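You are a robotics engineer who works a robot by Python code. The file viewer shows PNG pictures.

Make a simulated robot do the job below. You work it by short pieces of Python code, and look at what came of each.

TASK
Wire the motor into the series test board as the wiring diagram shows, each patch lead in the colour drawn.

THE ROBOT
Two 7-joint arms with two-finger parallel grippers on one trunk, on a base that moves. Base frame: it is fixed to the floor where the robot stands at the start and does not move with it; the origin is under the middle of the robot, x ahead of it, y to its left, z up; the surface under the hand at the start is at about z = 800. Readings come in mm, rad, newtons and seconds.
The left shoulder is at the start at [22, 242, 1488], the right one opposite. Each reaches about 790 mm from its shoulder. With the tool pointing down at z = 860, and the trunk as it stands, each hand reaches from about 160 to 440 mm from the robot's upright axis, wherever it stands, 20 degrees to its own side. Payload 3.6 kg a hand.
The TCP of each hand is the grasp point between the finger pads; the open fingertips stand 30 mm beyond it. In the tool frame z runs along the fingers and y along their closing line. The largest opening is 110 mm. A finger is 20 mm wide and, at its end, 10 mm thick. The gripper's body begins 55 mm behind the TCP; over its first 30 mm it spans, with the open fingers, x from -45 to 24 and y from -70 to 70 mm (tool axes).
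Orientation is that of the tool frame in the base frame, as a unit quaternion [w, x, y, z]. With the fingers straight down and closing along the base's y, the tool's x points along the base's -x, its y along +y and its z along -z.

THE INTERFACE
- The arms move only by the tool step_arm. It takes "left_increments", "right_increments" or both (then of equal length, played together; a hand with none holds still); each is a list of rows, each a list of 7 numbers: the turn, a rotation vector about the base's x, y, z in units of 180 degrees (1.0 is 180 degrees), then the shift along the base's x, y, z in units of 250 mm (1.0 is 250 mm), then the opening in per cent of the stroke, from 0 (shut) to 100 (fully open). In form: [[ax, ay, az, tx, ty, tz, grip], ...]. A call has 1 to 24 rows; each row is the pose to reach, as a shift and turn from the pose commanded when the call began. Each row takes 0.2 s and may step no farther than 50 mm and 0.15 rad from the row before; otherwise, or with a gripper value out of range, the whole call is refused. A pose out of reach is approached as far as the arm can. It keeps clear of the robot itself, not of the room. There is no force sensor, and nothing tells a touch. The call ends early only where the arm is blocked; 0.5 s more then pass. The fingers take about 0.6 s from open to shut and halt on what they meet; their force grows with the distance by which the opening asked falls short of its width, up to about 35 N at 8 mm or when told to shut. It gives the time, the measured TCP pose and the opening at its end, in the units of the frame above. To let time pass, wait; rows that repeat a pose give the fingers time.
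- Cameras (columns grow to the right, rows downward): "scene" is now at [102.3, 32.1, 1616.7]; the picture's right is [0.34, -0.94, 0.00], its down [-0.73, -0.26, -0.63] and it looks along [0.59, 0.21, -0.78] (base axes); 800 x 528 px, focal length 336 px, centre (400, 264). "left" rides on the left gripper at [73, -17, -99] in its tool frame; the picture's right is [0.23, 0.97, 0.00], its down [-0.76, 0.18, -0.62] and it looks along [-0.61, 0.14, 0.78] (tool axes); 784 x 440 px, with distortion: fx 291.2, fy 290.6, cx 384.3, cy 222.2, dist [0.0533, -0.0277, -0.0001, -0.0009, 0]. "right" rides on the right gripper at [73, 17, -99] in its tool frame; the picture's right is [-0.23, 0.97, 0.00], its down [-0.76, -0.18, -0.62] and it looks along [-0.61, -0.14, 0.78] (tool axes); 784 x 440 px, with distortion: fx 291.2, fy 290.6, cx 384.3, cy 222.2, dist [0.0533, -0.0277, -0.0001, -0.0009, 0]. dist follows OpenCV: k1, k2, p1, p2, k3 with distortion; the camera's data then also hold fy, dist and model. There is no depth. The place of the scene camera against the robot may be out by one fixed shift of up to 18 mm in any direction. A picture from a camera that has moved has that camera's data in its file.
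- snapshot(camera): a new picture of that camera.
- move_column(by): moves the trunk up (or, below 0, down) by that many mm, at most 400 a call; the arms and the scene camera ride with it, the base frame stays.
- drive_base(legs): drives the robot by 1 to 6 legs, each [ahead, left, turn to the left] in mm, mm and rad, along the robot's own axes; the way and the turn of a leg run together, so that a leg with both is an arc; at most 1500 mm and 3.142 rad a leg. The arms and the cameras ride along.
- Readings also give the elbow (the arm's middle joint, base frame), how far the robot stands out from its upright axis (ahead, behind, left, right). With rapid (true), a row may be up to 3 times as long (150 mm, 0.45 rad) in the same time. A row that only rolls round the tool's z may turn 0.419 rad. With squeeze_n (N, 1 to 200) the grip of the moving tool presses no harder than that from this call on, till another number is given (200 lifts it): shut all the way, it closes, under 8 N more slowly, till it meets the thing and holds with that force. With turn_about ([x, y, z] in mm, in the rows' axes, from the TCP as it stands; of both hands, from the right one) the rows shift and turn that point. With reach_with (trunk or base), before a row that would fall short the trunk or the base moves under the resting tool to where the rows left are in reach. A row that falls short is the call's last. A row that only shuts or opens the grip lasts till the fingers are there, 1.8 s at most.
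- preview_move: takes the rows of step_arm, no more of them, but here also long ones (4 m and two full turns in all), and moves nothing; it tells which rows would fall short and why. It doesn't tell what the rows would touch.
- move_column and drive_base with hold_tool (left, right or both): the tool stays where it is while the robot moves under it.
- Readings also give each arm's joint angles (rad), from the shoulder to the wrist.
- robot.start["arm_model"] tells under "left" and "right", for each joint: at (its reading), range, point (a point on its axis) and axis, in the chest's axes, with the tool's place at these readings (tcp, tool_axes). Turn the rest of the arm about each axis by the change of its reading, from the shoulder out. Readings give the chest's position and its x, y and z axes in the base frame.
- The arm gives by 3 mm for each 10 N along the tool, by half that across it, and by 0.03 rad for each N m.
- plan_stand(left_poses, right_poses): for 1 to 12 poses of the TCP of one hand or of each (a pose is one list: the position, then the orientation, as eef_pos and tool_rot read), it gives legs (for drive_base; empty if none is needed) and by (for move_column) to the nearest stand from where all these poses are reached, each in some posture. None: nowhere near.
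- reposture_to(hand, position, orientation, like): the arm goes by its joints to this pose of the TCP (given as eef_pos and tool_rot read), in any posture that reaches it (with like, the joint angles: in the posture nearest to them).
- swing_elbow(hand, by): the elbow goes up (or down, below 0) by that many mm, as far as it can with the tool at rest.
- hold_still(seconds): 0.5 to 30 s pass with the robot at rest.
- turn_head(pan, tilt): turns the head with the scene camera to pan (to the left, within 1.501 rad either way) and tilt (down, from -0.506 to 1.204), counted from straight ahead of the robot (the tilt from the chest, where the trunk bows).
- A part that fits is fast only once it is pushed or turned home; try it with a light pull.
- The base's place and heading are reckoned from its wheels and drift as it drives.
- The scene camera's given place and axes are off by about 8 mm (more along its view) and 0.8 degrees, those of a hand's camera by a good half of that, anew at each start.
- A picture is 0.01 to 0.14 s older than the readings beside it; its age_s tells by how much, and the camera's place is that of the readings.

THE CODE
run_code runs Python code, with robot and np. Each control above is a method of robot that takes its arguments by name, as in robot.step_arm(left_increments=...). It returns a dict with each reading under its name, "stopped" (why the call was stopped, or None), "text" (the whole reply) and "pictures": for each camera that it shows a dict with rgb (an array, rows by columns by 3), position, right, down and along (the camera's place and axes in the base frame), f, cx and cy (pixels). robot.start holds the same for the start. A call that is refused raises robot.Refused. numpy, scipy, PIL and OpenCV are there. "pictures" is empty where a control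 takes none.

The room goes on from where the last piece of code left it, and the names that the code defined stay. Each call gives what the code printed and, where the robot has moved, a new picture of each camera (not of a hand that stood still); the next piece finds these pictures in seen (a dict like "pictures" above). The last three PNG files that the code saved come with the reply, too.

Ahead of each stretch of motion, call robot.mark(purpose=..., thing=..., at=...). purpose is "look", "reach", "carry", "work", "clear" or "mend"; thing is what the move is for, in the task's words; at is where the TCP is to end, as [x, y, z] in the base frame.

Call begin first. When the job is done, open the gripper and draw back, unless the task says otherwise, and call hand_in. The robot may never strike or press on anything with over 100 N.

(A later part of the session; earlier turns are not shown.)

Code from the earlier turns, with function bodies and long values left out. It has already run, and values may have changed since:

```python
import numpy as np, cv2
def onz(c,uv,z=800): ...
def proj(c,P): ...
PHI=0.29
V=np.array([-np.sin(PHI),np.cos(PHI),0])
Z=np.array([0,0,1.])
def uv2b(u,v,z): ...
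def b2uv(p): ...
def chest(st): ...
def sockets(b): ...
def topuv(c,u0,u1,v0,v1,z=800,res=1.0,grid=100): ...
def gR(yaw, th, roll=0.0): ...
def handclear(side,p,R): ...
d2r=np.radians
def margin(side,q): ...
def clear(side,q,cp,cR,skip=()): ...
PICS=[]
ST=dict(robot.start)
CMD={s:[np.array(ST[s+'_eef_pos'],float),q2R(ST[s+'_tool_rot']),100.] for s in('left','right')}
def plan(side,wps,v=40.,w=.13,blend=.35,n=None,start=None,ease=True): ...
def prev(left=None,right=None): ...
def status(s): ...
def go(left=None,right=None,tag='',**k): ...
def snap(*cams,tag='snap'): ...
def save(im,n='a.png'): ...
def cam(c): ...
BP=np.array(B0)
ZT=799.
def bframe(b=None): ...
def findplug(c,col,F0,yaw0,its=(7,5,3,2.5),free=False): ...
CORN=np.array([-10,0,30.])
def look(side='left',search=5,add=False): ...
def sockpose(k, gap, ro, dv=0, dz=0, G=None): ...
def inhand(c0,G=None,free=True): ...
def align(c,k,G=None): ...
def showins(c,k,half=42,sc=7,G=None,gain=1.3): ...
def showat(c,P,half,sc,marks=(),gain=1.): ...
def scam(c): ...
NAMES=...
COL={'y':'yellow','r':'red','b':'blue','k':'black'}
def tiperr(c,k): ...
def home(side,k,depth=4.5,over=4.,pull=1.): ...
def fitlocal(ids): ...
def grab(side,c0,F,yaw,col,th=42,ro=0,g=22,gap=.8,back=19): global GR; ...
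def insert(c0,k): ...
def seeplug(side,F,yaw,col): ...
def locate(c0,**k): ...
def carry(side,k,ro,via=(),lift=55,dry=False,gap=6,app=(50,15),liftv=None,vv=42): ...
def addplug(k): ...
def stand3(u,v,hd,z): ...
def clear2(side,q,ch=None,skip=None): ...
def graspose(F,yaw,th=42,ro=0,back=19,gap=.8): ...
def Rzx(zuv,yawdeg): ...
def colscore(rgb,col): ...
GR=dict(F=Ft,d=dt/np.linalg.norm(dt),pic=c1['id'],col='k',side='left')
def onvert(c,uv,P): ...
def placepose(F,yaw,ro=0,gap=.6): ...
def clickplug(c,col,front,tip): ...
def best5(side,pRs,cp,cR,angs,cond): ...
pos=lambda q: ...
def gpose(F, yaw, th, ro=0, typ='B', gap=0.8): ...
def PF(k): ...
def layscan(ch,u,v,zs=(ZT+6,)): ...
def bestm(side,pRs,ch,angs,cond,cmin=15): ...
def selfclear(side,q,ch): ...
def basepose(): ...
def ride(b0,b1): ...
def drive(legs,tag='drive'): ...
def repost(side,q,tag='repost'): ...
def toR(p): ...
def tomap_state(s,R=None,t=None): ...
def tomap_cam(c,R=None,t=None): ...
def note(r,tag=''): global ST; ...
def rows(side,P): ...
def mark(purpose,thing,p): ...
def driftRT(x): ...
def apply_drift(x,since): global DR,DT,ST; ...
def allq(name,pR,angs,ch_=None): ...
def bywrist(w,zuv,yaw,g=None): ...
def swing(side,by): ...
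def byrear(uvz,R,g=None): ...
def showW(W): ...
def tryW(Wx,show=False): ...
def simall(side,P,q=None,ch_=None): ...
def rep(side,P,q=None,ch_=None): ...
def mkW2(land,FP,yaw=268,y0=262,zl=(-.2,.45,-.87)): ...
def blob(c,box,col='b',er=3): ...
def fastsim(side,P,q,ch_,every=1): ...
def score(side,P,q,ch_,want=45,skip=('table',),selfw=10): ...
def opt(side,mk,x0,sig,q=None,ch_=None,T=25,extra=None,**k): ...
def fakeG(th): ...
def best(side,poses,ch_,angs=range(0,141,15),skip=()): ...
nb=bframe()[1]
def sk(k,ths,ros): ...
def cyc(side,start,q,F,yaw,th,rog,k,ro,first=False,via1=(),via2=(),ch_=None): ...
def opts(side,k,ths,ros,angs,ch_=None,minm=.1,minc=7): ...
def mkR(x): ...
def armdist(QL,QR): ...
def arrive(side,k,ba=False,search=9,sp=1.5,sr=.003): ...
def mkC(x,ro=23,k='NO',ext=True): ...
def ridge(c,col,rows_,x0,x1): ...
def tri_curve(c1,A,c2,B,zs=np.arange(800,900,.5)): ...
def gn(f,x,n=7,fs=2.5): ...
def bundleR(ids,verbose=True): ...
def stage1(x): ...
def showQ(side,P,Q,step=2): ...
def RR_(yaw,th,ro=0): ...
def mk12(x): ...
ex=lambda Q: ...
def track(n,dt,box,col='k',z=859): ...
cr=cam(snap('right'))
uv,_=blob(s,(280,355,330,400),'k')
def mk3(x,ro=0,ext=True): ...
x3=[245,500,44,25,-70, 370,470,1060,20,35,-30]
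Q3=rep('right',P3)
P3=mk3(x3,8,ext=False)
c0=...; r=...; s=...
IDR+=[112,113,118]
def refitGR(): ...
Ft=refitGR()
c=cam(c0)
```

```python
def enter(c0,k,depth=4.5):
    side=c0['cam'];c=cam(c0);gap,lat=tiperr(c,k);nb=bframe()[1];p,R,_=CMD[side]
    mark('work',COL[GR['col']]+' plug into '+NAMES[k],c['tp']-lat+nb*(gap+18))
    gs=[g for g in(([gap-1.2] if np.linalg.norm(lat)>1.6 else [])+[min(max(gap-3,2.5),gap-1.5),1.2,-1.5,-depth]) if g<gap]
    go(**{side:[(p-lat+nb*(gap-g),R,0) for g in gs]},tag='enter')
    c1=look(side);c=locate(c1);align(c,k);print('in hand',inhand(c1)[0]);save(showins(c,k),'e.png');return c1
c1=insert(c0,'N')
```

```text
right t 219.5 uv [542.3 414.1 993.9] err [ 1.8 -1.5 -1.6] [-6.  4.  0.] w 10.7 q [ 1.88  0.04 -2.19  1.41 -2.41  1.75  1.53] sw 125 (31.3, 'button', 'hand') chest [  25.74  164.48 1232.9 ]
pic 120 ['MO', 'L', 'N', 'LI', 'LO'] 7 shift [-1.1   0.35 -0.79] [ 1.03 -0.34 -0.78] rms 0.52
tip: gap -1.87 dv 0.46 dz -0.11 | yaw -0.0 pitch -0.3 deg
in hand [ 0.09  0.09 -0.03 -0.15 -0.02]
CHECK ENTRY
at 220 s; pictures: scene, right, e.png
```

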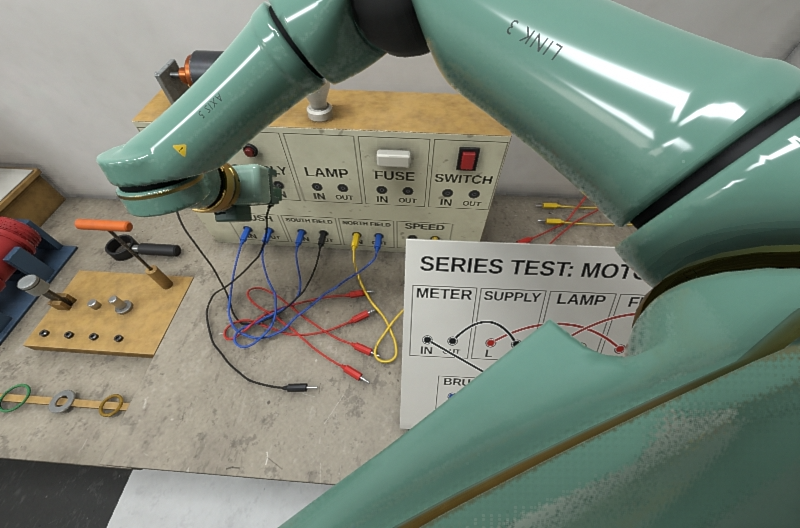

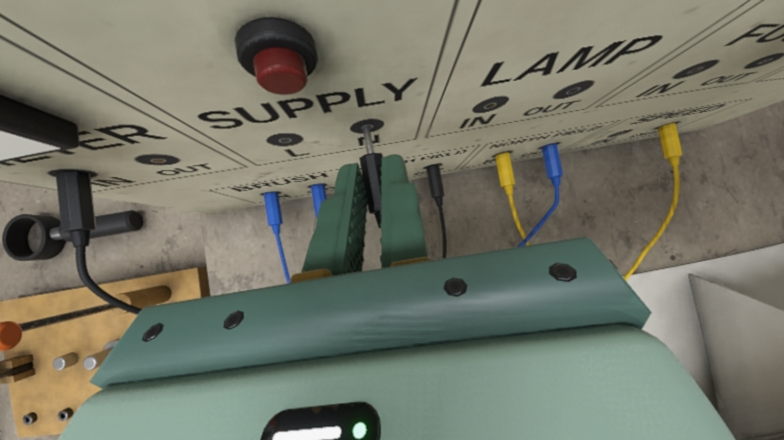

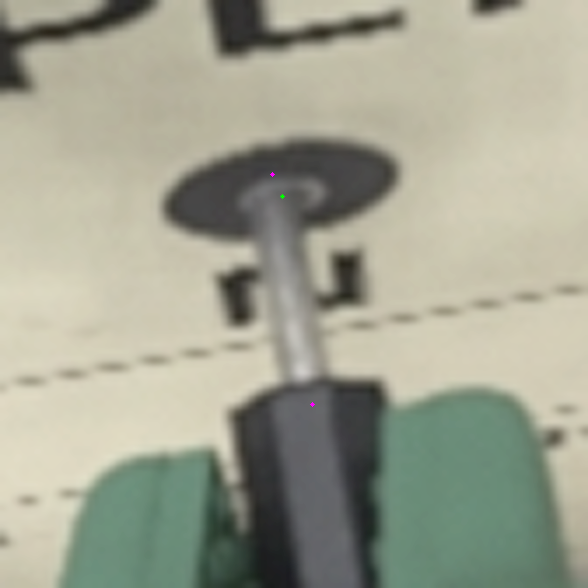

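```python
c1=look('right');c=locate(c1,sp=1.5,sr=.003);align(c,'N');status('right');print(inhand(c1)[0]);save(showins(c,'N',half=24,sc=14,gain=1.3),'e.png')
# compare with left-hand entries
print([(p_['id'],p_['tag']) for p_ in PICS[-8:]])
save(showat(cam(PICS[107]),sockets(BP)['MI'],24,14,[(sockets(BP)['MI'],(0,255,0))],1.3),'l.png')
```

```text
pic 121 ['MO', 'L', 'N', 'LI', 'LO'] 7 shift [-1.11  0.34 -0.79] [ 1.09 -0.37 -0.78] rms 0.33
tip: gap -1.86 dv 0.46 dz -0.11 | yaw -0.0 pitch -0.3 deg
right t 219.5 uv [542.3 414.1 993.9] err [ 1.8 -1.5 -1.6] [-6.  4.  0.] w 10.7 q [ 1.88  0.04 -2.19  1.41 -2.41  1.75  1.53] sw 125 (31.3, 'button', 'hand') chest [  25.74  164.48 1232.9 ]
[ 0.09  0.11 -0.03 -0.15 -0.02]
[(114, 'snap'), (115, 'snap'), (116, 'snap'), (117, 'snap'), (118, 'snap'), (119, 'snap'), (120, 'snap'), (121, 'snap')]
at 220 s; pictures: e.png, l.png
```

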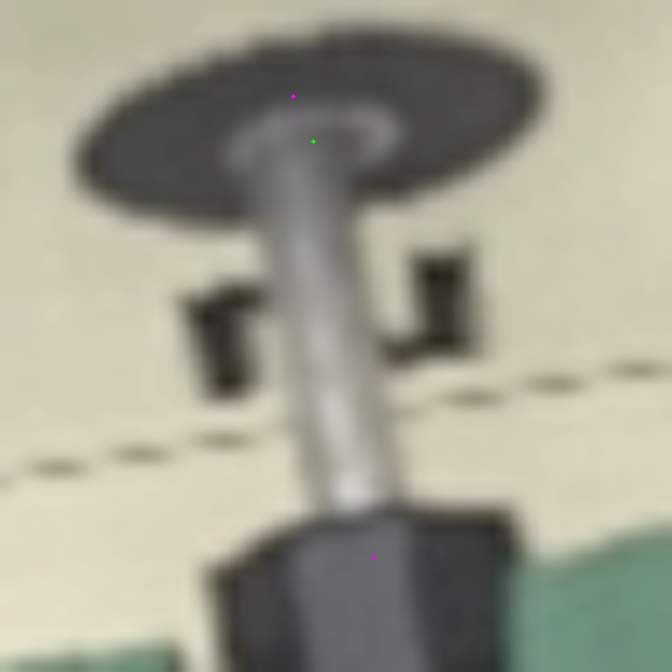

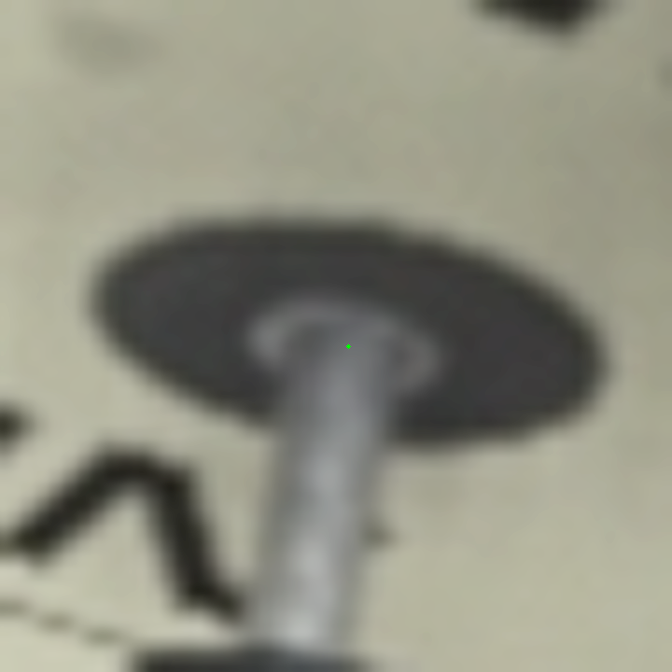

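```python
p,R,_=CMD['right'];go(right=[(p-V*1.1+Z*.3,R,0),(p-V*1.1+Z*.3+nb*1.5,R,0)],tag='enter2')
c1=look('right');c=locate(c1,sp=1.5,sr=.003);align(c,'N');print(inhand(c1)[0]);save(showins(c,'N',half=24,sc=14,gain=1.3),'e.png')
```

```text
right t 220.2 uv [542.8 413.  993.5] err [ 0.9 -1.8 -2.3] [-5.  4.  3.] w 10.7 q [ 1.88  0.04 -2.19  1.41 -2.42  1.75  1.53] sw 125 (29.6, 'button', 'hand') chest [  26.23  164.89 1232.9 ]
pic 122 ['L', 'N', 'LI'] 7 shift [-0.04  0.98 -0.16] [ 2.65  0.78 -0.88] rms 0.31
tip: gap -4.36 dv -0.29 dz -0.36 | yaw 0.1 pitch -0.3 deg
[ 0.1   0.1  -0.03 -0.14 -0.02]
at 220 s; pictures: scene, e.png
```

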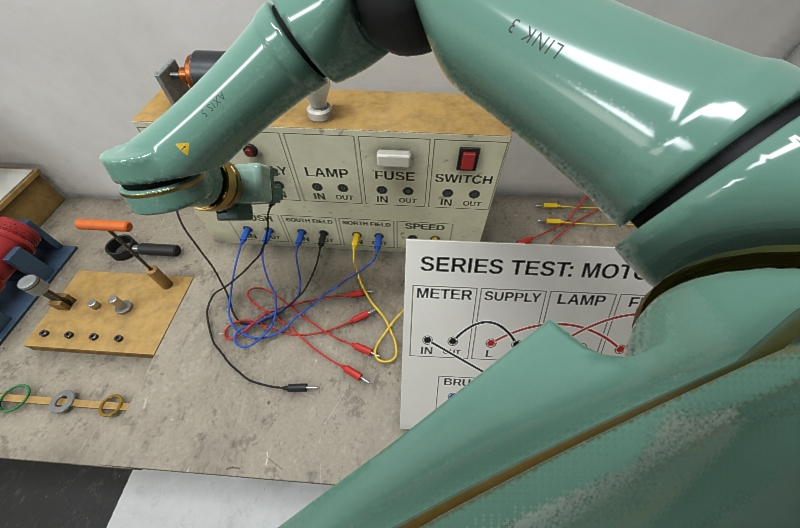

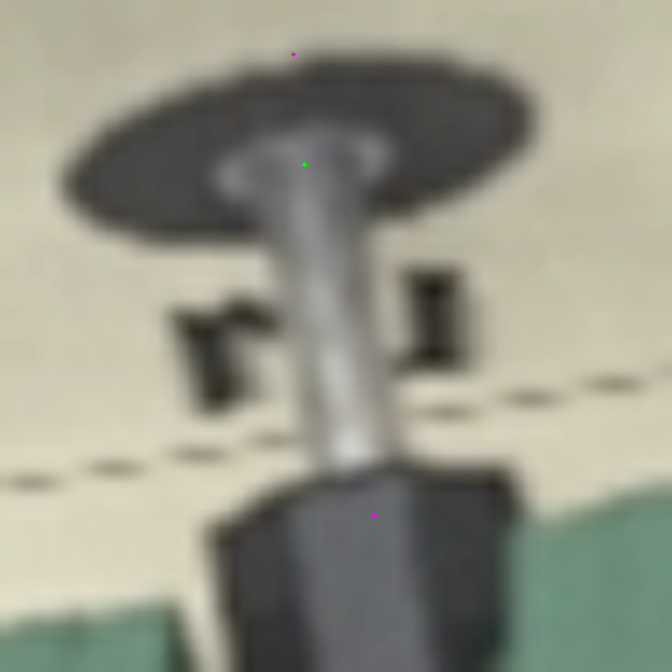

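```python
c1=home('right','N',depth=4.6)
```

```text
right t 221.3 uv [557.3 414.6 993.3] err [-2.3 -1.4 -2.5] [-7. 10. -0.] w 10.7 q [ 1.87  0.06 -2.19  1.38 -2.41  1.72  1.5 ] sw 125 (19.3, 'button', 'hand') chest [  26.23  164.79 1233.8 ]
pic 123 [] 5 shift [ 0.48  0.67 -0.25] [ 0.96 -0.47  0.66] rms 0.44
tip: gap -18.22 dv -0.06 dz -0.65 | yaw -0.1 pitch -0.6 deg
right t 221.8 uv [557.1 414.5 993.1] err [ 2.3 -0.  -2.7] [-4.  4.  1.] w 10.7 q [ 1.87  0.05 -2.19  1.38 -2.41  1.72  1.51] sw 125 (20.3, 'button', 'hand') chest [  26.22  165.29 1233.4 ]
pic 124 [] 5 shift [ 0.31  0.65 -0.38] [ 1.53 -0.15 -0.46] rms 0.47
tip: gap -18.01 dv -0.06 dz -0.53 | yaw -0.0 pitch -0.2 deg
in hand [ 0.9   0.11  0.03  0.04 -0.01]
at 222 s; pictures: scene, right, a.png
```

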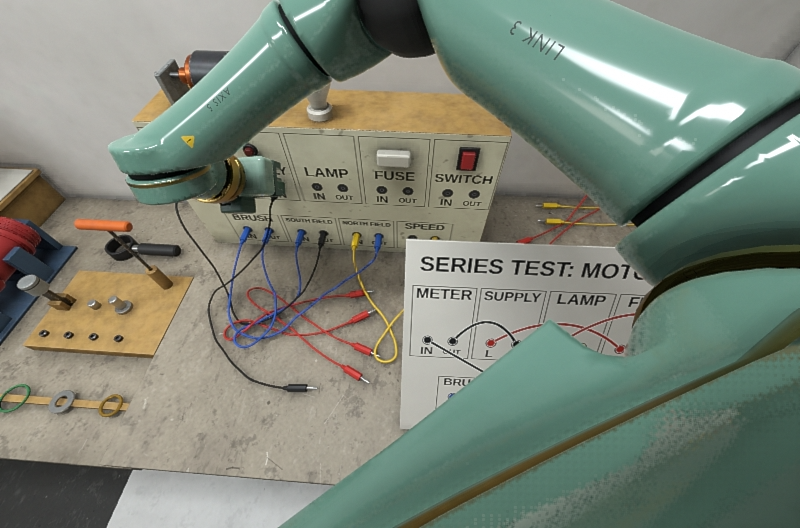

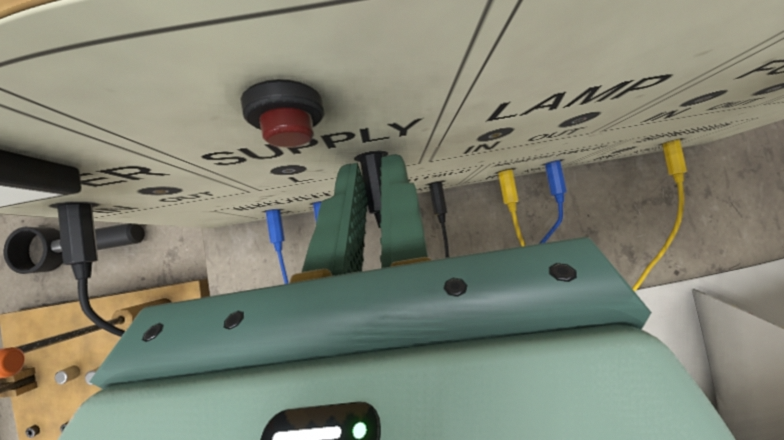

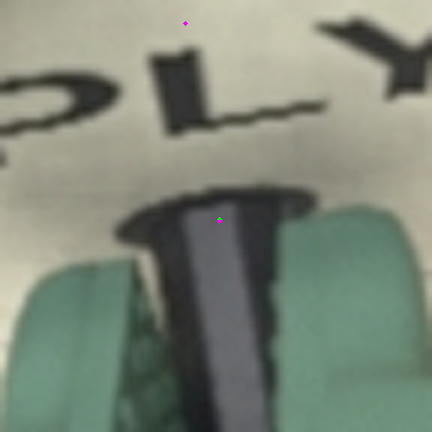

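```python
addplug('N')
ids=[p_['id'] for p_ in PICS if p_['cam']=='scene' and 195<p_['st']['t']<213];print(ids)
ims=[topuv(scam(PICS[i]),610,800,-400,0,z=803,res=.3,grid=50).astype(float) for i in ids]
save(np.clip(np.mean(ims,0)*1.4,0,255).astype(np.uint8),'p0.png')
```

```text
[115, 117]
at 222 s; pictures: p0.png
```

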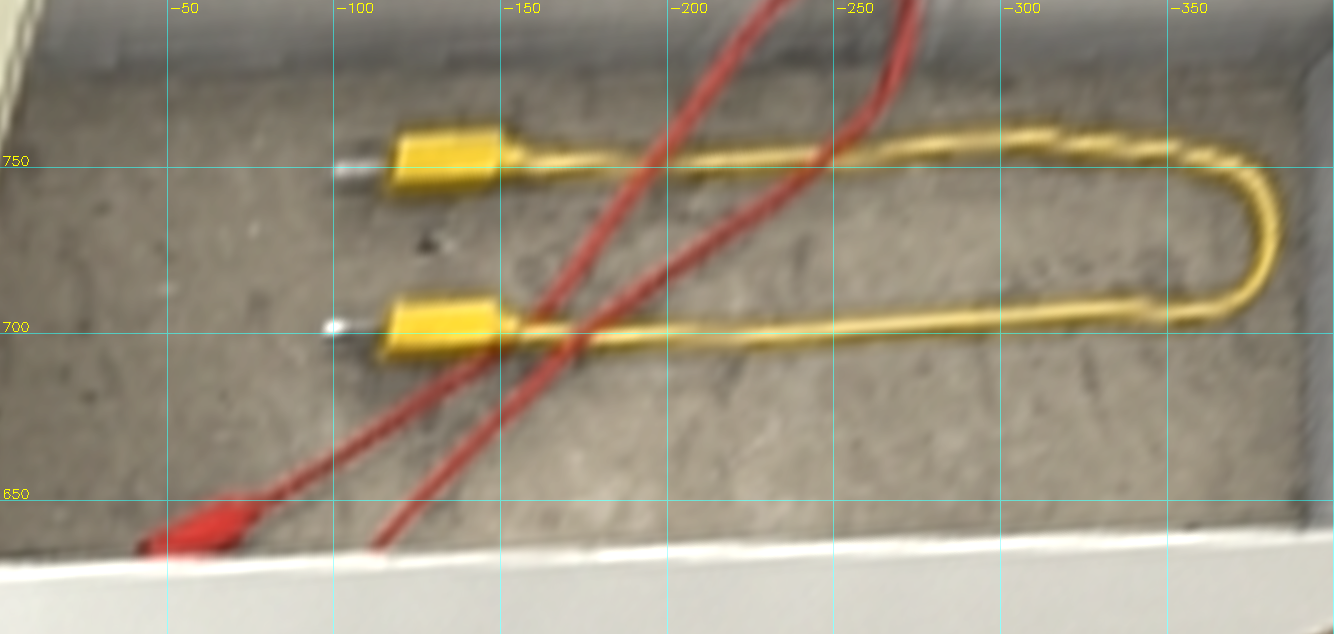

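```python
ch=chest(ST)
FY=uv2b(702,-117,ZT+6);yY=PHI+d2r(90)
pgY,RgY=graspose(FY,yY,-22,2,back=6,gap=2);print(b2uv(pgY),handclear('right',pgY,RgY));allq('Y2b',(pgY,RgY),(100,110,120,130,140))
p,R,g=CMD['right']
def mkR(x):
    WR=[(p-R[:,2]*55,R,22),(uv2b(*x[0:3]),RR_(*x[3:6]),22),(uv2b(*x[6:9]),RR_(*x[9:12]),20),(pgY+uv2b(-25,0,120),RgY,18),(pgY+Z*32,RgY,18)]
    return plan('right',WR,v=[25,44,44,44,25],w=.14,start=[p,R,22])
xR=opt('right',mkR,[500,250,1130,50,30,0, 580,0,1130,85,15,0],[25,25,20,15,12,12]*2,T=40,want=36)
PR=mkR(xR);Q=rep('right',PR);showQ('right',PR,Q)
```

```text
[ 701.04 -121.03  833.39] [(24, 'board'), (25, 'wallb')]
Y2b
    100 [ 0.61  1.27 -0.93  1.36 -2.56  1.64 -1.22] m0.30 (23.8, 'board', 'hand')
    110 [ 0.97  1.32 -1.42  1.36 -2.39  1.5  -1.12] m0.47 (23.8, 'board', 'hand')
    120 [ 1.37  1.3  -1.95  1.36 -2.22  1.37 -1.03] m0.62 (23.8, 'board', 'hand')
    130 [ 1.67  1.24 -2.38  1.36 -2.05  1.23 -0.96] m0.19 (23.8, 'board', 'hand')
opt 237 evals 77.1 -> 33.4 [563.4, 236.27, 1117.76, 28.11, 23.8, 9.21, 575.56, -104.33, 1127.39, 82.75, 22.35, 3.18]
25 rows; env (19.9, 'button', 'hand') 0 self 156 1 margin 0.18 err 0.0 q [ 1.7   1.33 -2.26  1.43 -2.18  1.4  -1.04] sw 122
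0 [ 546.  416. 1006.] [ 1.9   0.04 -2.18  1.41 -2.4   1.75  1.51] 125 (19.9, 'button', 'hand') 160
2 [ 523.  404. 1042.] [ 2.    0.09 -2.14  1.56 -2.37  1.8   1.52] 125 (37.8, 'button', 'hand') 157
4 [ 541.  328. 1077.] [ 2.12  0.47 -2.08  1.92 -2.33  1.67  1.45] 118 (36.6, 'lamp', 'hand') 170
6 [ 558.  249. 1108.] [ 2.23  0.86 -2.06  2.13 -2.2   1.56  1.19] 108 (36.7, 'board', 'hand') 167
8 [ 566.  164. 1120.] [ 2.39  1.24 -2.14  2.28 -2.14  1.55  0.72] 98 (40.6, 'board', 'hand') 166
10 [ 569.   76. 1122.] [ 2.55  1.66 -2.15  2.33 -2.15  1.76  0.03] 79 (40.9, 'board', 'hand') 200
12 [ 572.  -12. 1125.] [ 2.49  1.94 -1.91  2.24 -2.17  2.06 -0.72] 64 (45.4, 'card', 'upper') 260
14 [ 583.  -81. 1113.] [ 2.32  2.04 -1.75  2.06 -2.14  2.16 -1.32] 64 (39.9, 'wallr', 'upper') 308
16 [ 609. -110. 1069.] [ 2.16  1.95 -1.8   1.98 -2.31  2.14 -1.43] 75 (41.4, 'wallr', 'upper') 323
18 [ 644. -116. 1008.] [ 2.07  1.77 -2.    1.87 -2.43  2.   -1.36] 88 (42.8, 'board', 'hand') 331
20 [ 675. -120.  950.] [ 1.95  1.54 -2.19  1.7  -2.45  1.82 -1.22] 104 (21.5, 'board', 'hand') 329
22 [ 691. -121.  900.] [ 1.82  1.42 -2.25  1.55 -2.29  1.56 -1.09] 115 (22.4, 'board', 'hand') 326
24 [ 701. -121.  865.] [ 1.7   1.33 -2.26  1.43 -2.18  1.4  -1.04] 122 (23.8, 'board', 'hand') 320
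24 [ 701. -121.  865.] [ 1.7   1.33 -2.26  1.43 -2.18  1.4  -1.04] 122 (23.8, 'board', 'hand') 320
at 222 s; pictures: none, as the robot has not moved
```

```python
c=cam(PICS[112]);print(b2uv(onz(c,np.array([210.,63]),ZT)),b2uv(onz(c,np.array([365.,37]),ZT)),'wall',b2uv(onz(c,np.array([512.,130]),ZT)))
x=xR.copy();x[0]=540;x[2]=1130;x[8]=1140
PR=mkR(x);Q=rep('right',PR);print([clear('right',q,*ch,skip=['table'])[0] for q in Q],[round(margin('right',q),2) for q in Q])
FK2=uv2b(302,329,ZT+6);yK2=PHI+d2r(-85);pgL,RgL=graspose(FK2,yK2,43,0)
PL=plan('left',[(pgL+Z*70+uv2b(-10,30,0),RgL,24),(pgL+Z*24,RgL,24)],v=[42,25],w=.14,n=13);QL=rep('left',PL)
print(armdist([np.array(ST['left_joint angles'])]*12+QL,Q))
st,q=cyc('left',PL[-1],QL[-1],FK2,yK2,43,0,'MO',10,True)
prev(right=PR)
```

```text
[596.66  49.91 799.85] [701.5   49.01 799.85] wall [784.45 -29.1  799.85]
26 rows; env (19.8, 'button', 'hand') 0 self 148 8 margin 0.14 err 0.0 q [ 1.71  1.33 -2.27  1.43 -2.17  1.39 -1.03] sw 122
[19.8, 30.4, 39.5, 49.6, 48.5, 53.0, 50.2, 58.1, 60.9, 59.0, 57.4, 56.4, 49.1, 46.4, 44.5, 39.9, 39.6, 44.2, 53.3, 39.0, 26.8, 21.7, 22.3, 22.4, 23.1, 23.8] [0.38, 0.4, 0.42, 0.46, 0.49, 0.46, 0.36, 0.28, 0.2, 0.15, 0.14, 0.16, 0.22, 0.3, 0.39, 0.48, 0.51, 0.52, 0.45, 0.41, 0.39, 0.36, 0.32, 0.3, 0.3, 0.3]
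13 rows; env (114.4, 'pump', 'wrist') 0 self 172 12 margin 0.73 err 0.0 q [ 1.05  0.51 -1.5   1.64 -1.76  1.24 -1.63] sw 76
[250, 239, 249, 297, 351, 359, 359, 359, 359, 359, 359, 359, 359, 359, 359, 359, 359, 359, 359, 359, 359, 359, 359, 359, 359, 359]
  pick 4 rows; env (165.6, 'card', 'hand') 3 self 168 3 margin 0.79 err 0.0 q [ 1.01  0.49 -1.51  1.57 -1.76  1.22 -1.68] sw 76
  MO 15 rows; env (13.8, 'meter', 'hand') 14 self 172 0 margin 0.48 err 0.0 q [ 1.28  0.17 -1.18  1.09 -2.29  1.03 -0.09] sw 64
preview: every row is in reach
at 222 s; pictures: scene
```

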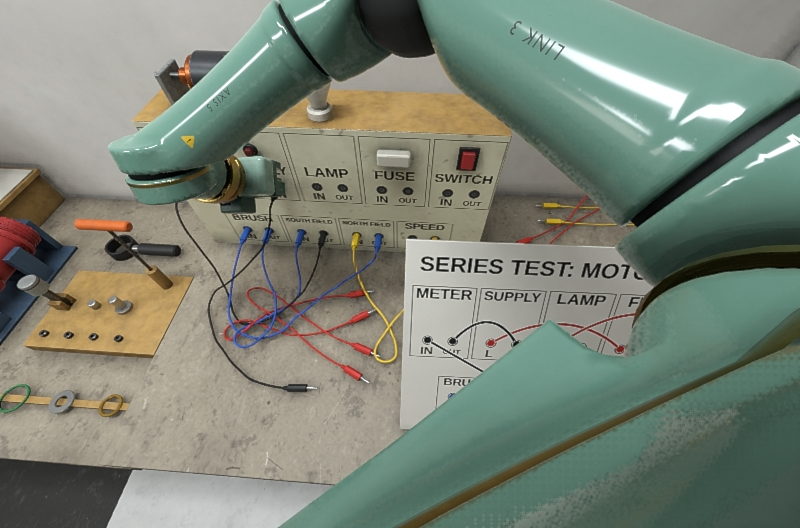

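```python
mark('clear','black plug in SUPPLY N',PR[3][0]);go(right=[(p,R,22)],tag='open')
mark('reach','second black lead, free plug (left); yellow patch lead (right)',pgL)
PL=plan('left',[(pgL+Z*70+uv2b(-10,30,0),RgL,24),(pgL+Z*24,RgL,24)],v=[42,25],w=.14,n=13)
r=go(right=PR[:13],tag='Rover')
if not r.get('stopped'):
    r=go(left=PL,right=PR[13:],tag='pre')
    c0,F,yaw=seeplug('left',FK2,yK2,'k')
```

```text
right t 222.3 uv [557.1 415.1 994.9] err [ 2.1  0.6 -0.9] [-1.  0.  0.] w 23.7 q [ 1.88  0.05 -2.2   1.38 -2.42  1.73  1.51] sw 125 (16.5, 'plugN', 'hand') chest [  26.02  165.28 1233.4 ]
right t 226.1 uv [ 566.3   11.8 1135.6] err [ 2.5  1.3 -1. ] [-1.  0. -3.] w 23.7 q [ 2.5   1.88 -1.92  2.29 -2.15  2.02 -0.52] sw 66 (52.6, 'card', 'upper') chest [  26.83  164.69 1231.4 ]
left t 229.7 uv [298.2 360.5 852.4] err [-0.8 -0.8 -1. ] [-1.  1. -3.] w 26.0 q [ 1.05  0.51 -1.51  1.64 -1.75  1.23 -1.62] sw 77 (65.2, 'table', 'hand') chest [  27.23  164.7  1234.9 ]
right t 229.7 uv [ 701.9 -121.3  865.2] err [ 1.  -0.  -0.2] [-0.  1. -3.] w 20.8 q [ 1.59  1.35 -2.12  1.43 -2.22  1.43 -1.06] sw 119 (23.0, 'wallb', 'wrist') chest [  27.23  164.7  1234.9 ]
pic 125 [] 19 shift [ 0.22 -0.19 -0.45] [0.7  0.8  1.51] rms 0.43
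plug [303.54 330.21 805.85] yaw -86.0 (46, 72, 0.53)
free fit: dz -7.7 pitch -5.0
at 230 s; pictures: scene, right, left, a.png
```

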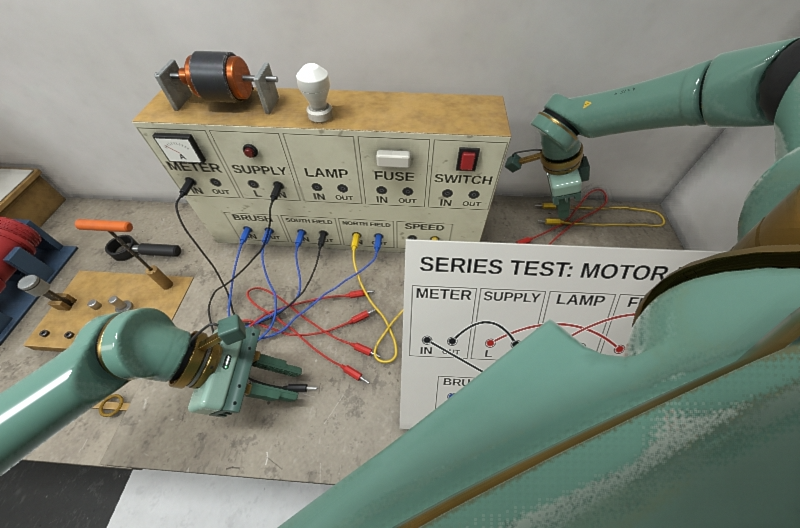

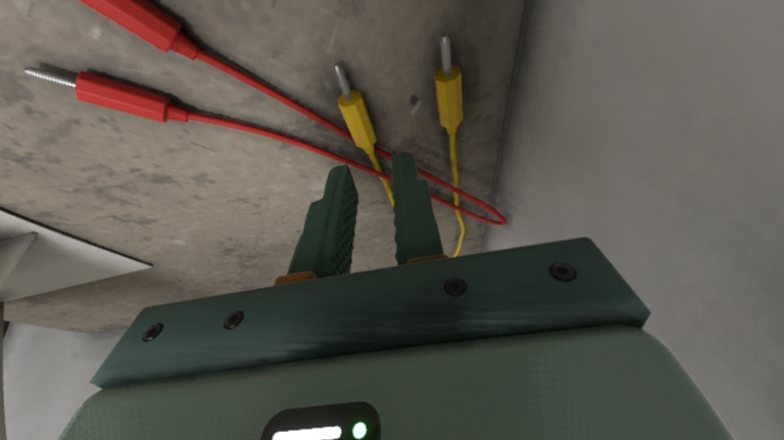

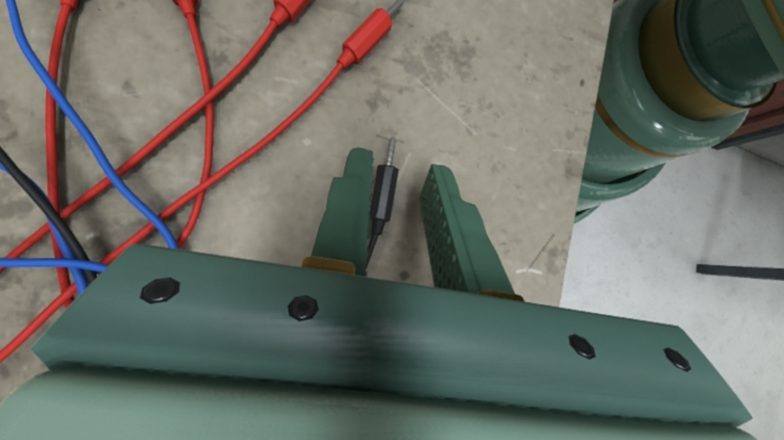

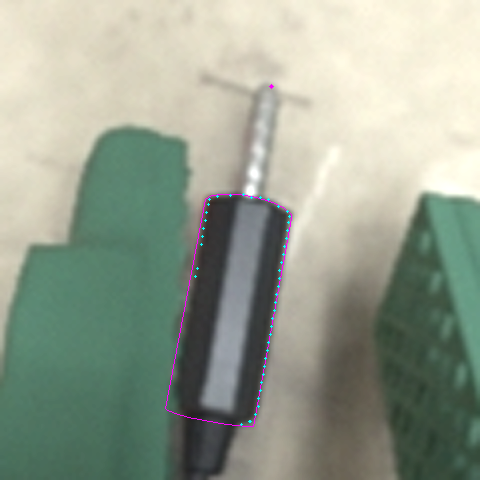

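```python
c1=grab('left',c0,F,yaw+d2r(.8),'k',th=44)
carry('left','MO',7,lift=70,dry=True,app=(50,10),gap=7)
```

```text
left t 231.2 uv [300.4 363.1 830.5] err [-0.2 -1.1 -0.3] [-7. -2.  1.] w 10.7 q [ 1.01  0.49 -1.51  1.55 -1.71  1.22 -1.72] sw 77 (43.4, 'table', 'hand') chest [  27.14  164.5  1234.9 ]
pic 125 [] 20 shift [ 0.23 -0.14 -0.39] [0.61 0.42 1.31]
pic 126 [] 18 shift [-0.39 -0.83 -0.09] [-0.05  1.21  0.61]
plug moved [ 0.03 -0.01  0.  ] in tool [ 6.15  0.13 40.72] [0.71 0.02 0.7 ] (23, 0.78) corner over table 2.4
0 [301. 364. 846.] [ 1.03  0.5  -1.5   1.59 -1.72  1.23 -1.69] 77 (57.4, 'table', 'hand')
1 [301. 364. 873.] [ 1.07  0.53 -1.49  1.67 -1.72  1.26 -1.63] 77 (84.6, 'table', 'hand')
2 [304. 367. 896.] [ 1.11  0.54 -1.47  1.7  -1.71  1.29 -1.6 ] 77 (108.0, 'table', 'hand')
3 [317. 378. 910.] [ 1.11  0.57 -1.43  1.73 -1.72  1.24 -1.47] 76 (121.4, 'table', 'hand')
4 [333. 393. 919.] [ 1.1   0.58 -1.38  1.73 -1.74  1.19 -1.34] 75 (130.6, 'table', 'hand')
5 [349. 407. 929.] [ 1.1   0.59 -1.35  1.72 -1.76  1.14 -1.2 ] 74 (139.7, 'table', 'hand')
6 [365. 422. 938.] [ 1.1   0.6  -1.32  1.72 -1.8   1.1  -1.05] 73 (148.9, 'table', 'hand')
7 [381. 436. 948.] [ 1.11  0.6  -1.29  1.72 -1.86  1.06 -0.88] 72 (151.0, 'plugN', 'hand')
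8 [397. 450. 957.] [ 1.12  0.59 -1.27  1.71 -1.94  1.03 -0.71] 71 (141.8, 'plugN', 'hand')
9 [413. 465. 966.] [ 1.13  0.58 -1.25  1.7  -2.03  1.01 -0.53] 71 (135.0, 'plugN', 'hand')
10 [429. 479. 976.] [ 1.14  0.55 -1.24  1.68 -2.13  1.01 -0.35] 70 (119.2, 'plugMI', 'hand')
11 [445. 494. 985.] [ 1.16  0.53 -1.22  1.66 -2.25  1.03 -0.18] 69 (101.6, 'plugMI', 'hand')
12 [462. 508. 994.] [ 1.18  0.49 -1.21  1.62 -2.36  1.06 -0.02] 68 (85.8, 'plugMI', 'hand')
13 [ 479.  520. 1001.] [ 1.21  0.44 -1.21  1.58 -2.47  1.11  0.12] 67 (71.5, 'plugMI', 'hand')
14 [ 498.  524. 1001.] [ 1.22  0.38 -1.2   1.47 -2.45  1.09  0.09] 66 (53.1, 'plugMI', 'hand')
15 [519. 524. 996.] [ 1.24  0.32 -1.2   1.36 -2.43  1.06  0.05] 66 (34.3, 'plugMI', 'hand')
16 [529. 524. 994.] [ 1.24  0.28 -1.2   1.31 -2.42  1.05  0.03] 65 (26.8, 'plugMI', 'hand')
sim left 17 rows; worst (26.8, 'plugMI', 'hand', 16) margin 0.39 err 0.0 q [ 1.24  0.28 -1.2   1.31 -2.42  1.05  0.03] swivel 65
preview: every row is in reach
at 231 s; pictures: scene, left, a.png
```

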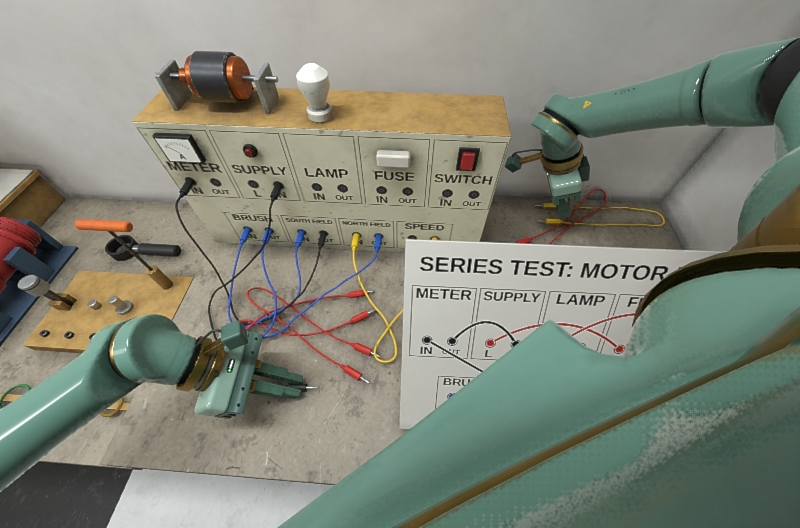

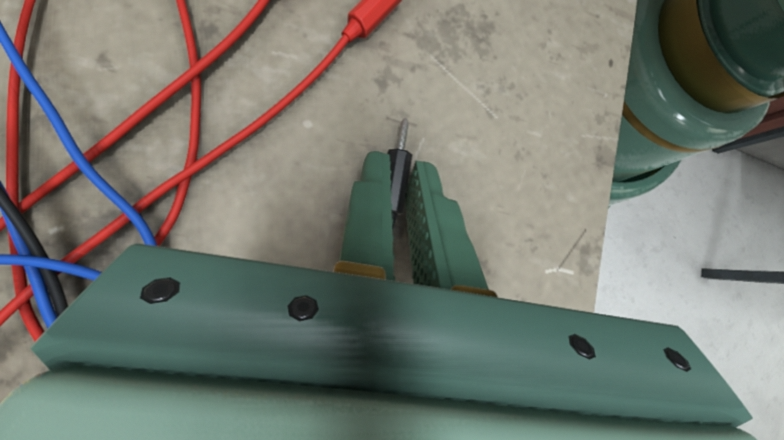

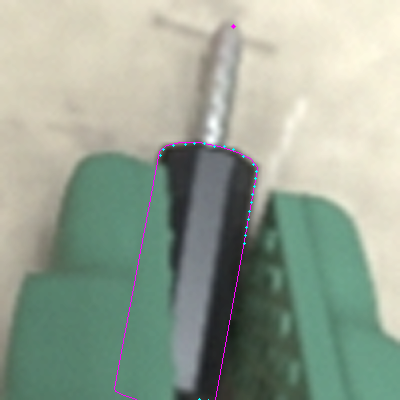

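```python
c0=carry('left','MO',7,lift=80,app=(55,10),gap=7)
```

```text
sim left 18 rows; worst (26.8, 'plugMI', 'hand', 17) margin 0.38 err 0.0 q [ 1.24  0.28 -1.2   1.31 -2.42  1.05  0.03] swivel 65
preview: every row is in reach
left t 235.3 uv [528.8 522.4 994.6] err [ 0.6 -1.9  0.1] [ 1. -1.  1.] w 10.7 q [ 1.25  0.28 -1.21  1.31 -2.42  1.04  0.04] sw 65 (27.6, 'plugMI', 'hand') chest [  27.33  164.7  1234.9 ]
pic 127 ['MO', 'L'] 2 shift [ 0.32  0.29 -1.08] [-1.39  0.79  1.67] rms 0.31
tip: gap 5.61 dv -0.64 dz -0.46 | yaw 0.1 pitch 0.0 deg
in hand [ 0.16 -0.32 -0.09 -0.13  0.04] at grasp [ 0.25 -0.1  -0.06 -0.16  0.02]
at 235 s; pictures: scene, left, a.png
```

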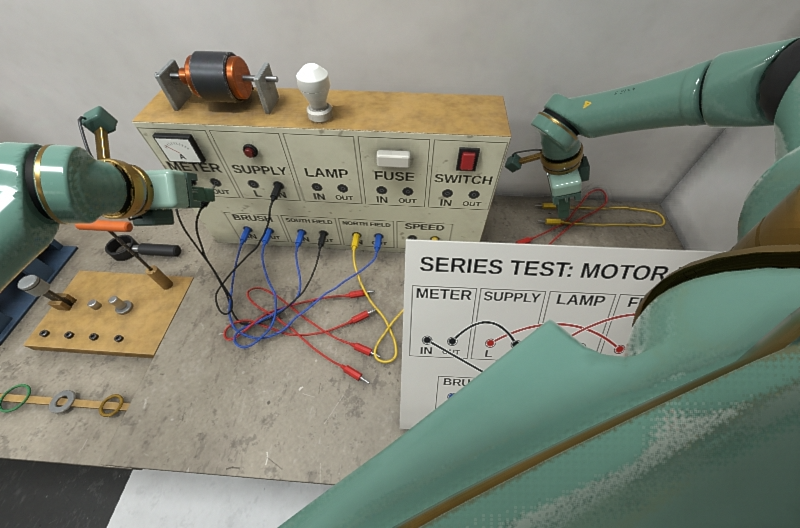

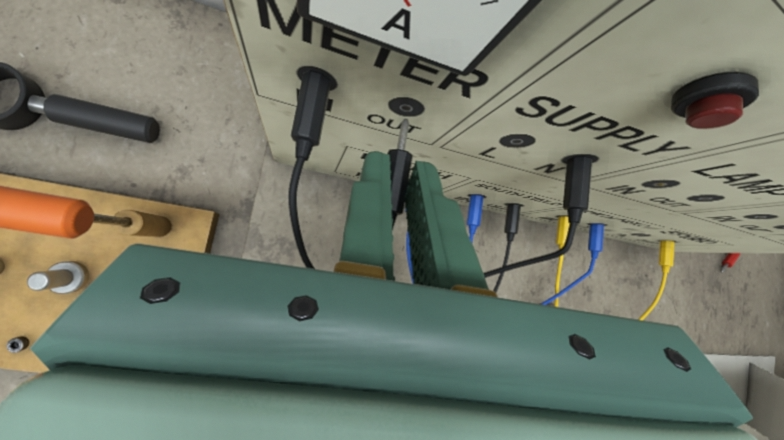

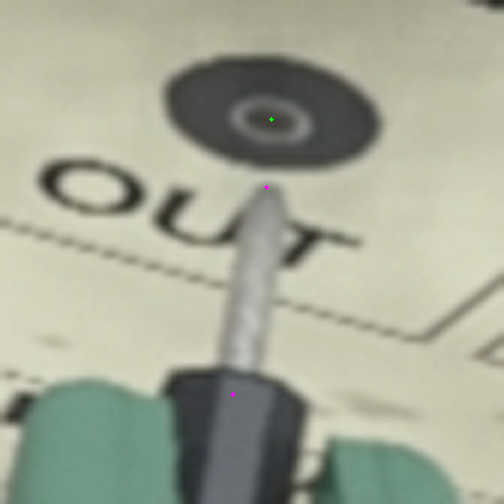

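```python
c1=insert(c0,'MO')
```

```text
left t 236.4 uv [539.5 523.8 995.1] err [ 1.  -1.   0.2] [-2. -0. -3.] w 10.7 q [ 1.26  0.25 -1.21  1.25 -2.4   1.03  0.01] sw 65 (23.1, 'plugMI', 'hand') chest [  27.33  164.8  1234.9 ]
pic 128 ['L'] 2 shift [-0.03  0.92 -0.81] [0.21 0.27 1.08] rms 0.67
tip: gap -4.34 dv 0.31 dz -0.06 | yaw -0.1 pitch -0.0 deg
in hand [-0.02 -0.3  -0.04 -0.17  0.03]
left t 237.8 uv [552.5 525.5 996.2] err [-3.7 -0.9  1.3] [-4.  5. -6.] w 10.7 q [ 1.28  0.19 -1.2   1.15 -2.36  1.02 -0.04] sw 65 (16.4, 'meter', 'hand') chest [  26.14  164.48 1233.5 ]
pic 129 [] 0 shift [0. 0. 0.] [0. 0. 0.] rms 0.00
tip: gap -17.18 dv 0.47 dz 0.70 | yaw -0.3 pitch -0.3 deg
NOT HOME
at 238 s; pictures: scene, left, e.png, a.png
```

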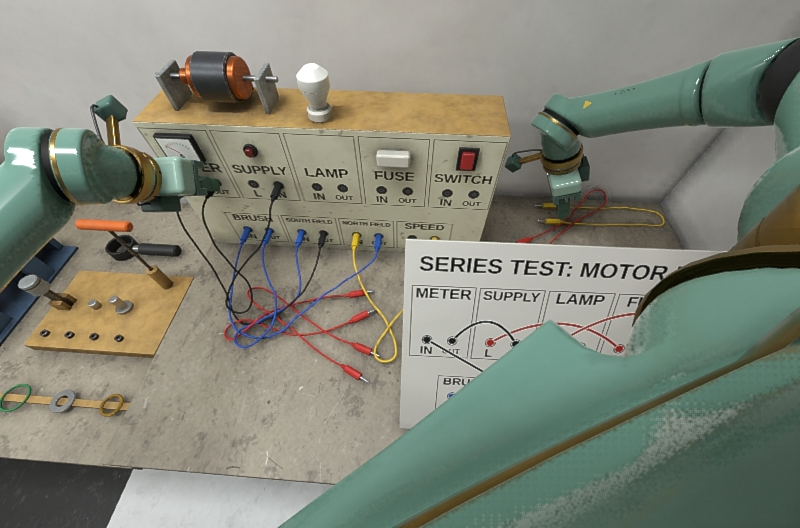

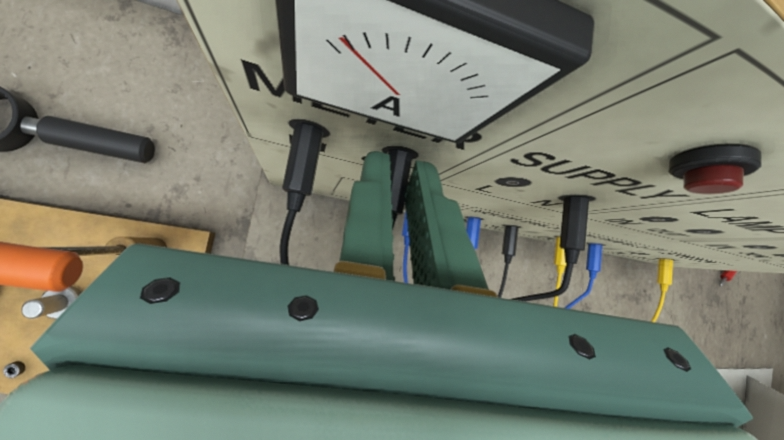

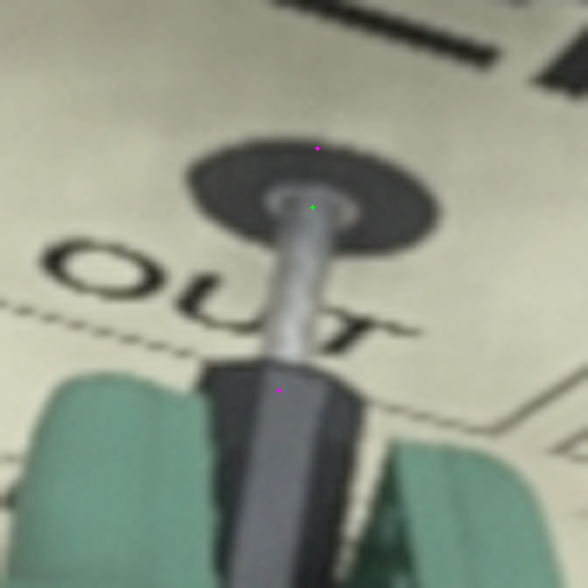

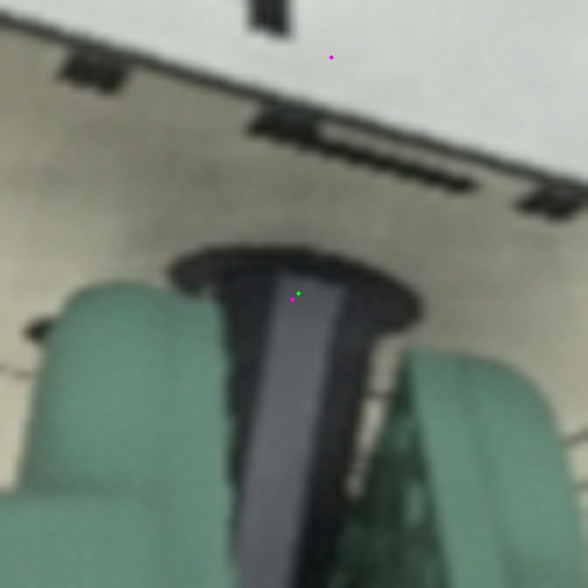

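```python
p,R,_=CMD['left'];go(left=[(p-nb*3,R,0),(p-nb*5,R,0)],tag='pull')
c1=look('left');c=locate(c1);align(c,'MO')
a=showat(cam(PICS[109]),sockets(BP)['MI'],26,10,[],1.6);b=showat(c,sockets(BP)['MO'],26,10,[],1.6);save(np.hstack([a,b]),'z.png')
```

```text
left t 238.5 uv [552.4 525.4 995.9] err [1.  0.4 1. ] [ 2. -3.  1.] w 10.7 q [ 1.27  0.2  -1.2   1.17 -2.38  1.02 -0.02] sw 65 (16.3, 'meter', 'hand') chest [  28.02  165.41 1233.6 ]
pic 130 [] 0 shift [0. 0. 0.] [0. 0. 0.] rms 0.00
tip: gap -18.16 dv 0.51 dz 1.06 | yaw -0.0 pitch 0.1 deg
at 239 s; pictures: scene, z.png
```

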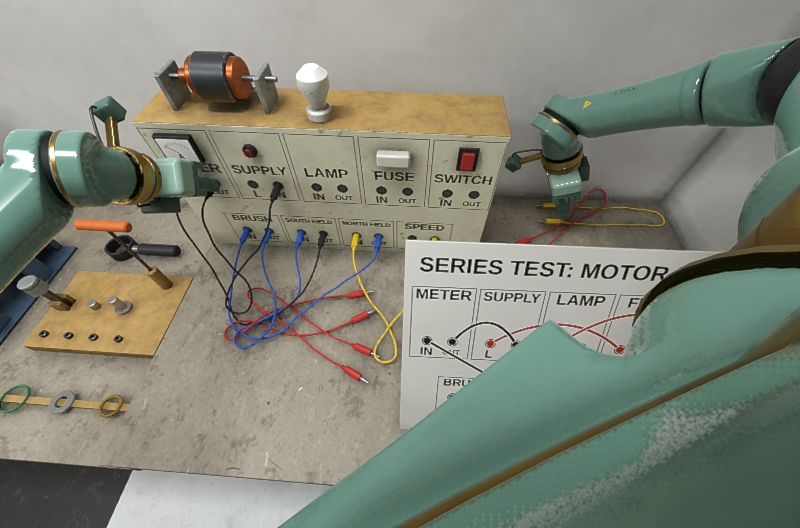

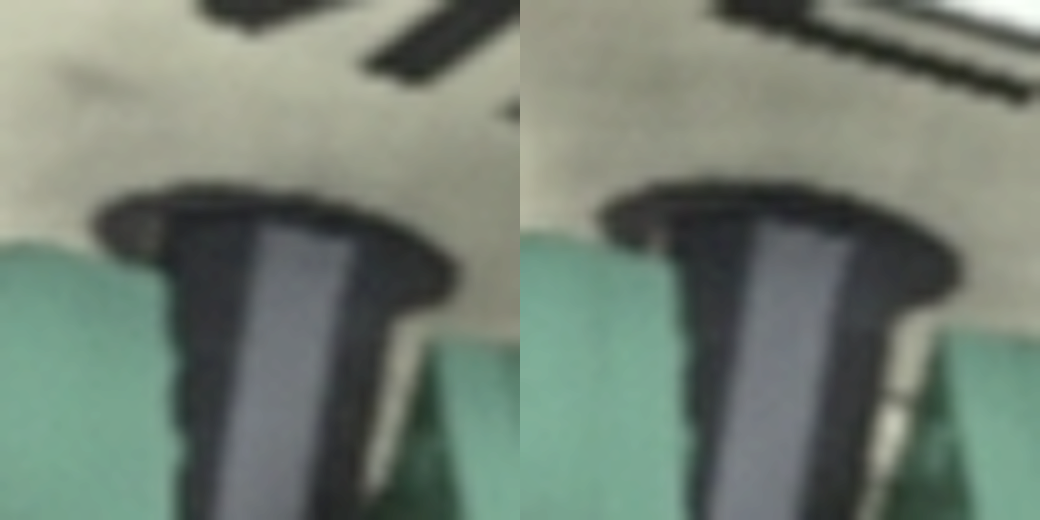

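```python
addplug('MO')
p,R,g=CMD['left'];Rp=gR(PHI+d2r(-60),d2r(48),d2r(8))
PLp=plan('left',[(p-R[:,2]*50,R,22),(uv2b(150,660,1000),Rp,24)],v=[25,44],w=.14,start=[p,R,22]);QLp=rep('left',PLp);prev(left=PLp)
mark('clear','black plug in METER OUT',PLp[-1][0]);go(left=[(p,R,22)],tag='open');r=go(left=PLp,tag='park')
c0,F,yaw=seeplug('right',FY,yY,'y')
save(topuv(cam(c0),580,790,-260,-10,z=803,res=.25,grid=20),'top.png')
```

```text
12 rows; env (26.4, 'meter', 'hand') 0 self 182 0 margin 0.46 err 0.0 q [ 1.13  1.19 -1.17  1.47 -1.49  1.84 -2.09] sw 88
preview: every row is in reach
left t 239.1 uv [550.6 524.7 995.3] err [-0.5 -0.7  0.4] [ 3. -3.  1.] w 24.6 q [ 1.27  0.21 -1.2   1.18 -2.38  1.02 -0.01] sw 65 (16.5, 'plugMO', 'hand') chest [  25.83  165.18 1233.9 ]
left t 242.4 uv [150.7 660.9 998.4] err [ 0.4  1.1 -1.6] [ 0. -3. -1.] w 26.4 q [ 1.13  1.18 -1.16  1.46 -1.49  1.84 -2.1 ] sw 87 (101.9, 'pump', 'wrist') chest [  25.82  165.28 1233.9 ]
pic 131 [] 8 shift [ 0.35 -0.01 -0.29] [ 0.4  -0.37  0.4 ] rms 0.25
plug [ 700.51 -109.68  805.85] yaw 90.7 (59, 68, 0.38)
free fit: dz 0.6 pitch 1.5
at 242 s; pictures: scene, left, a.png, top.png
```

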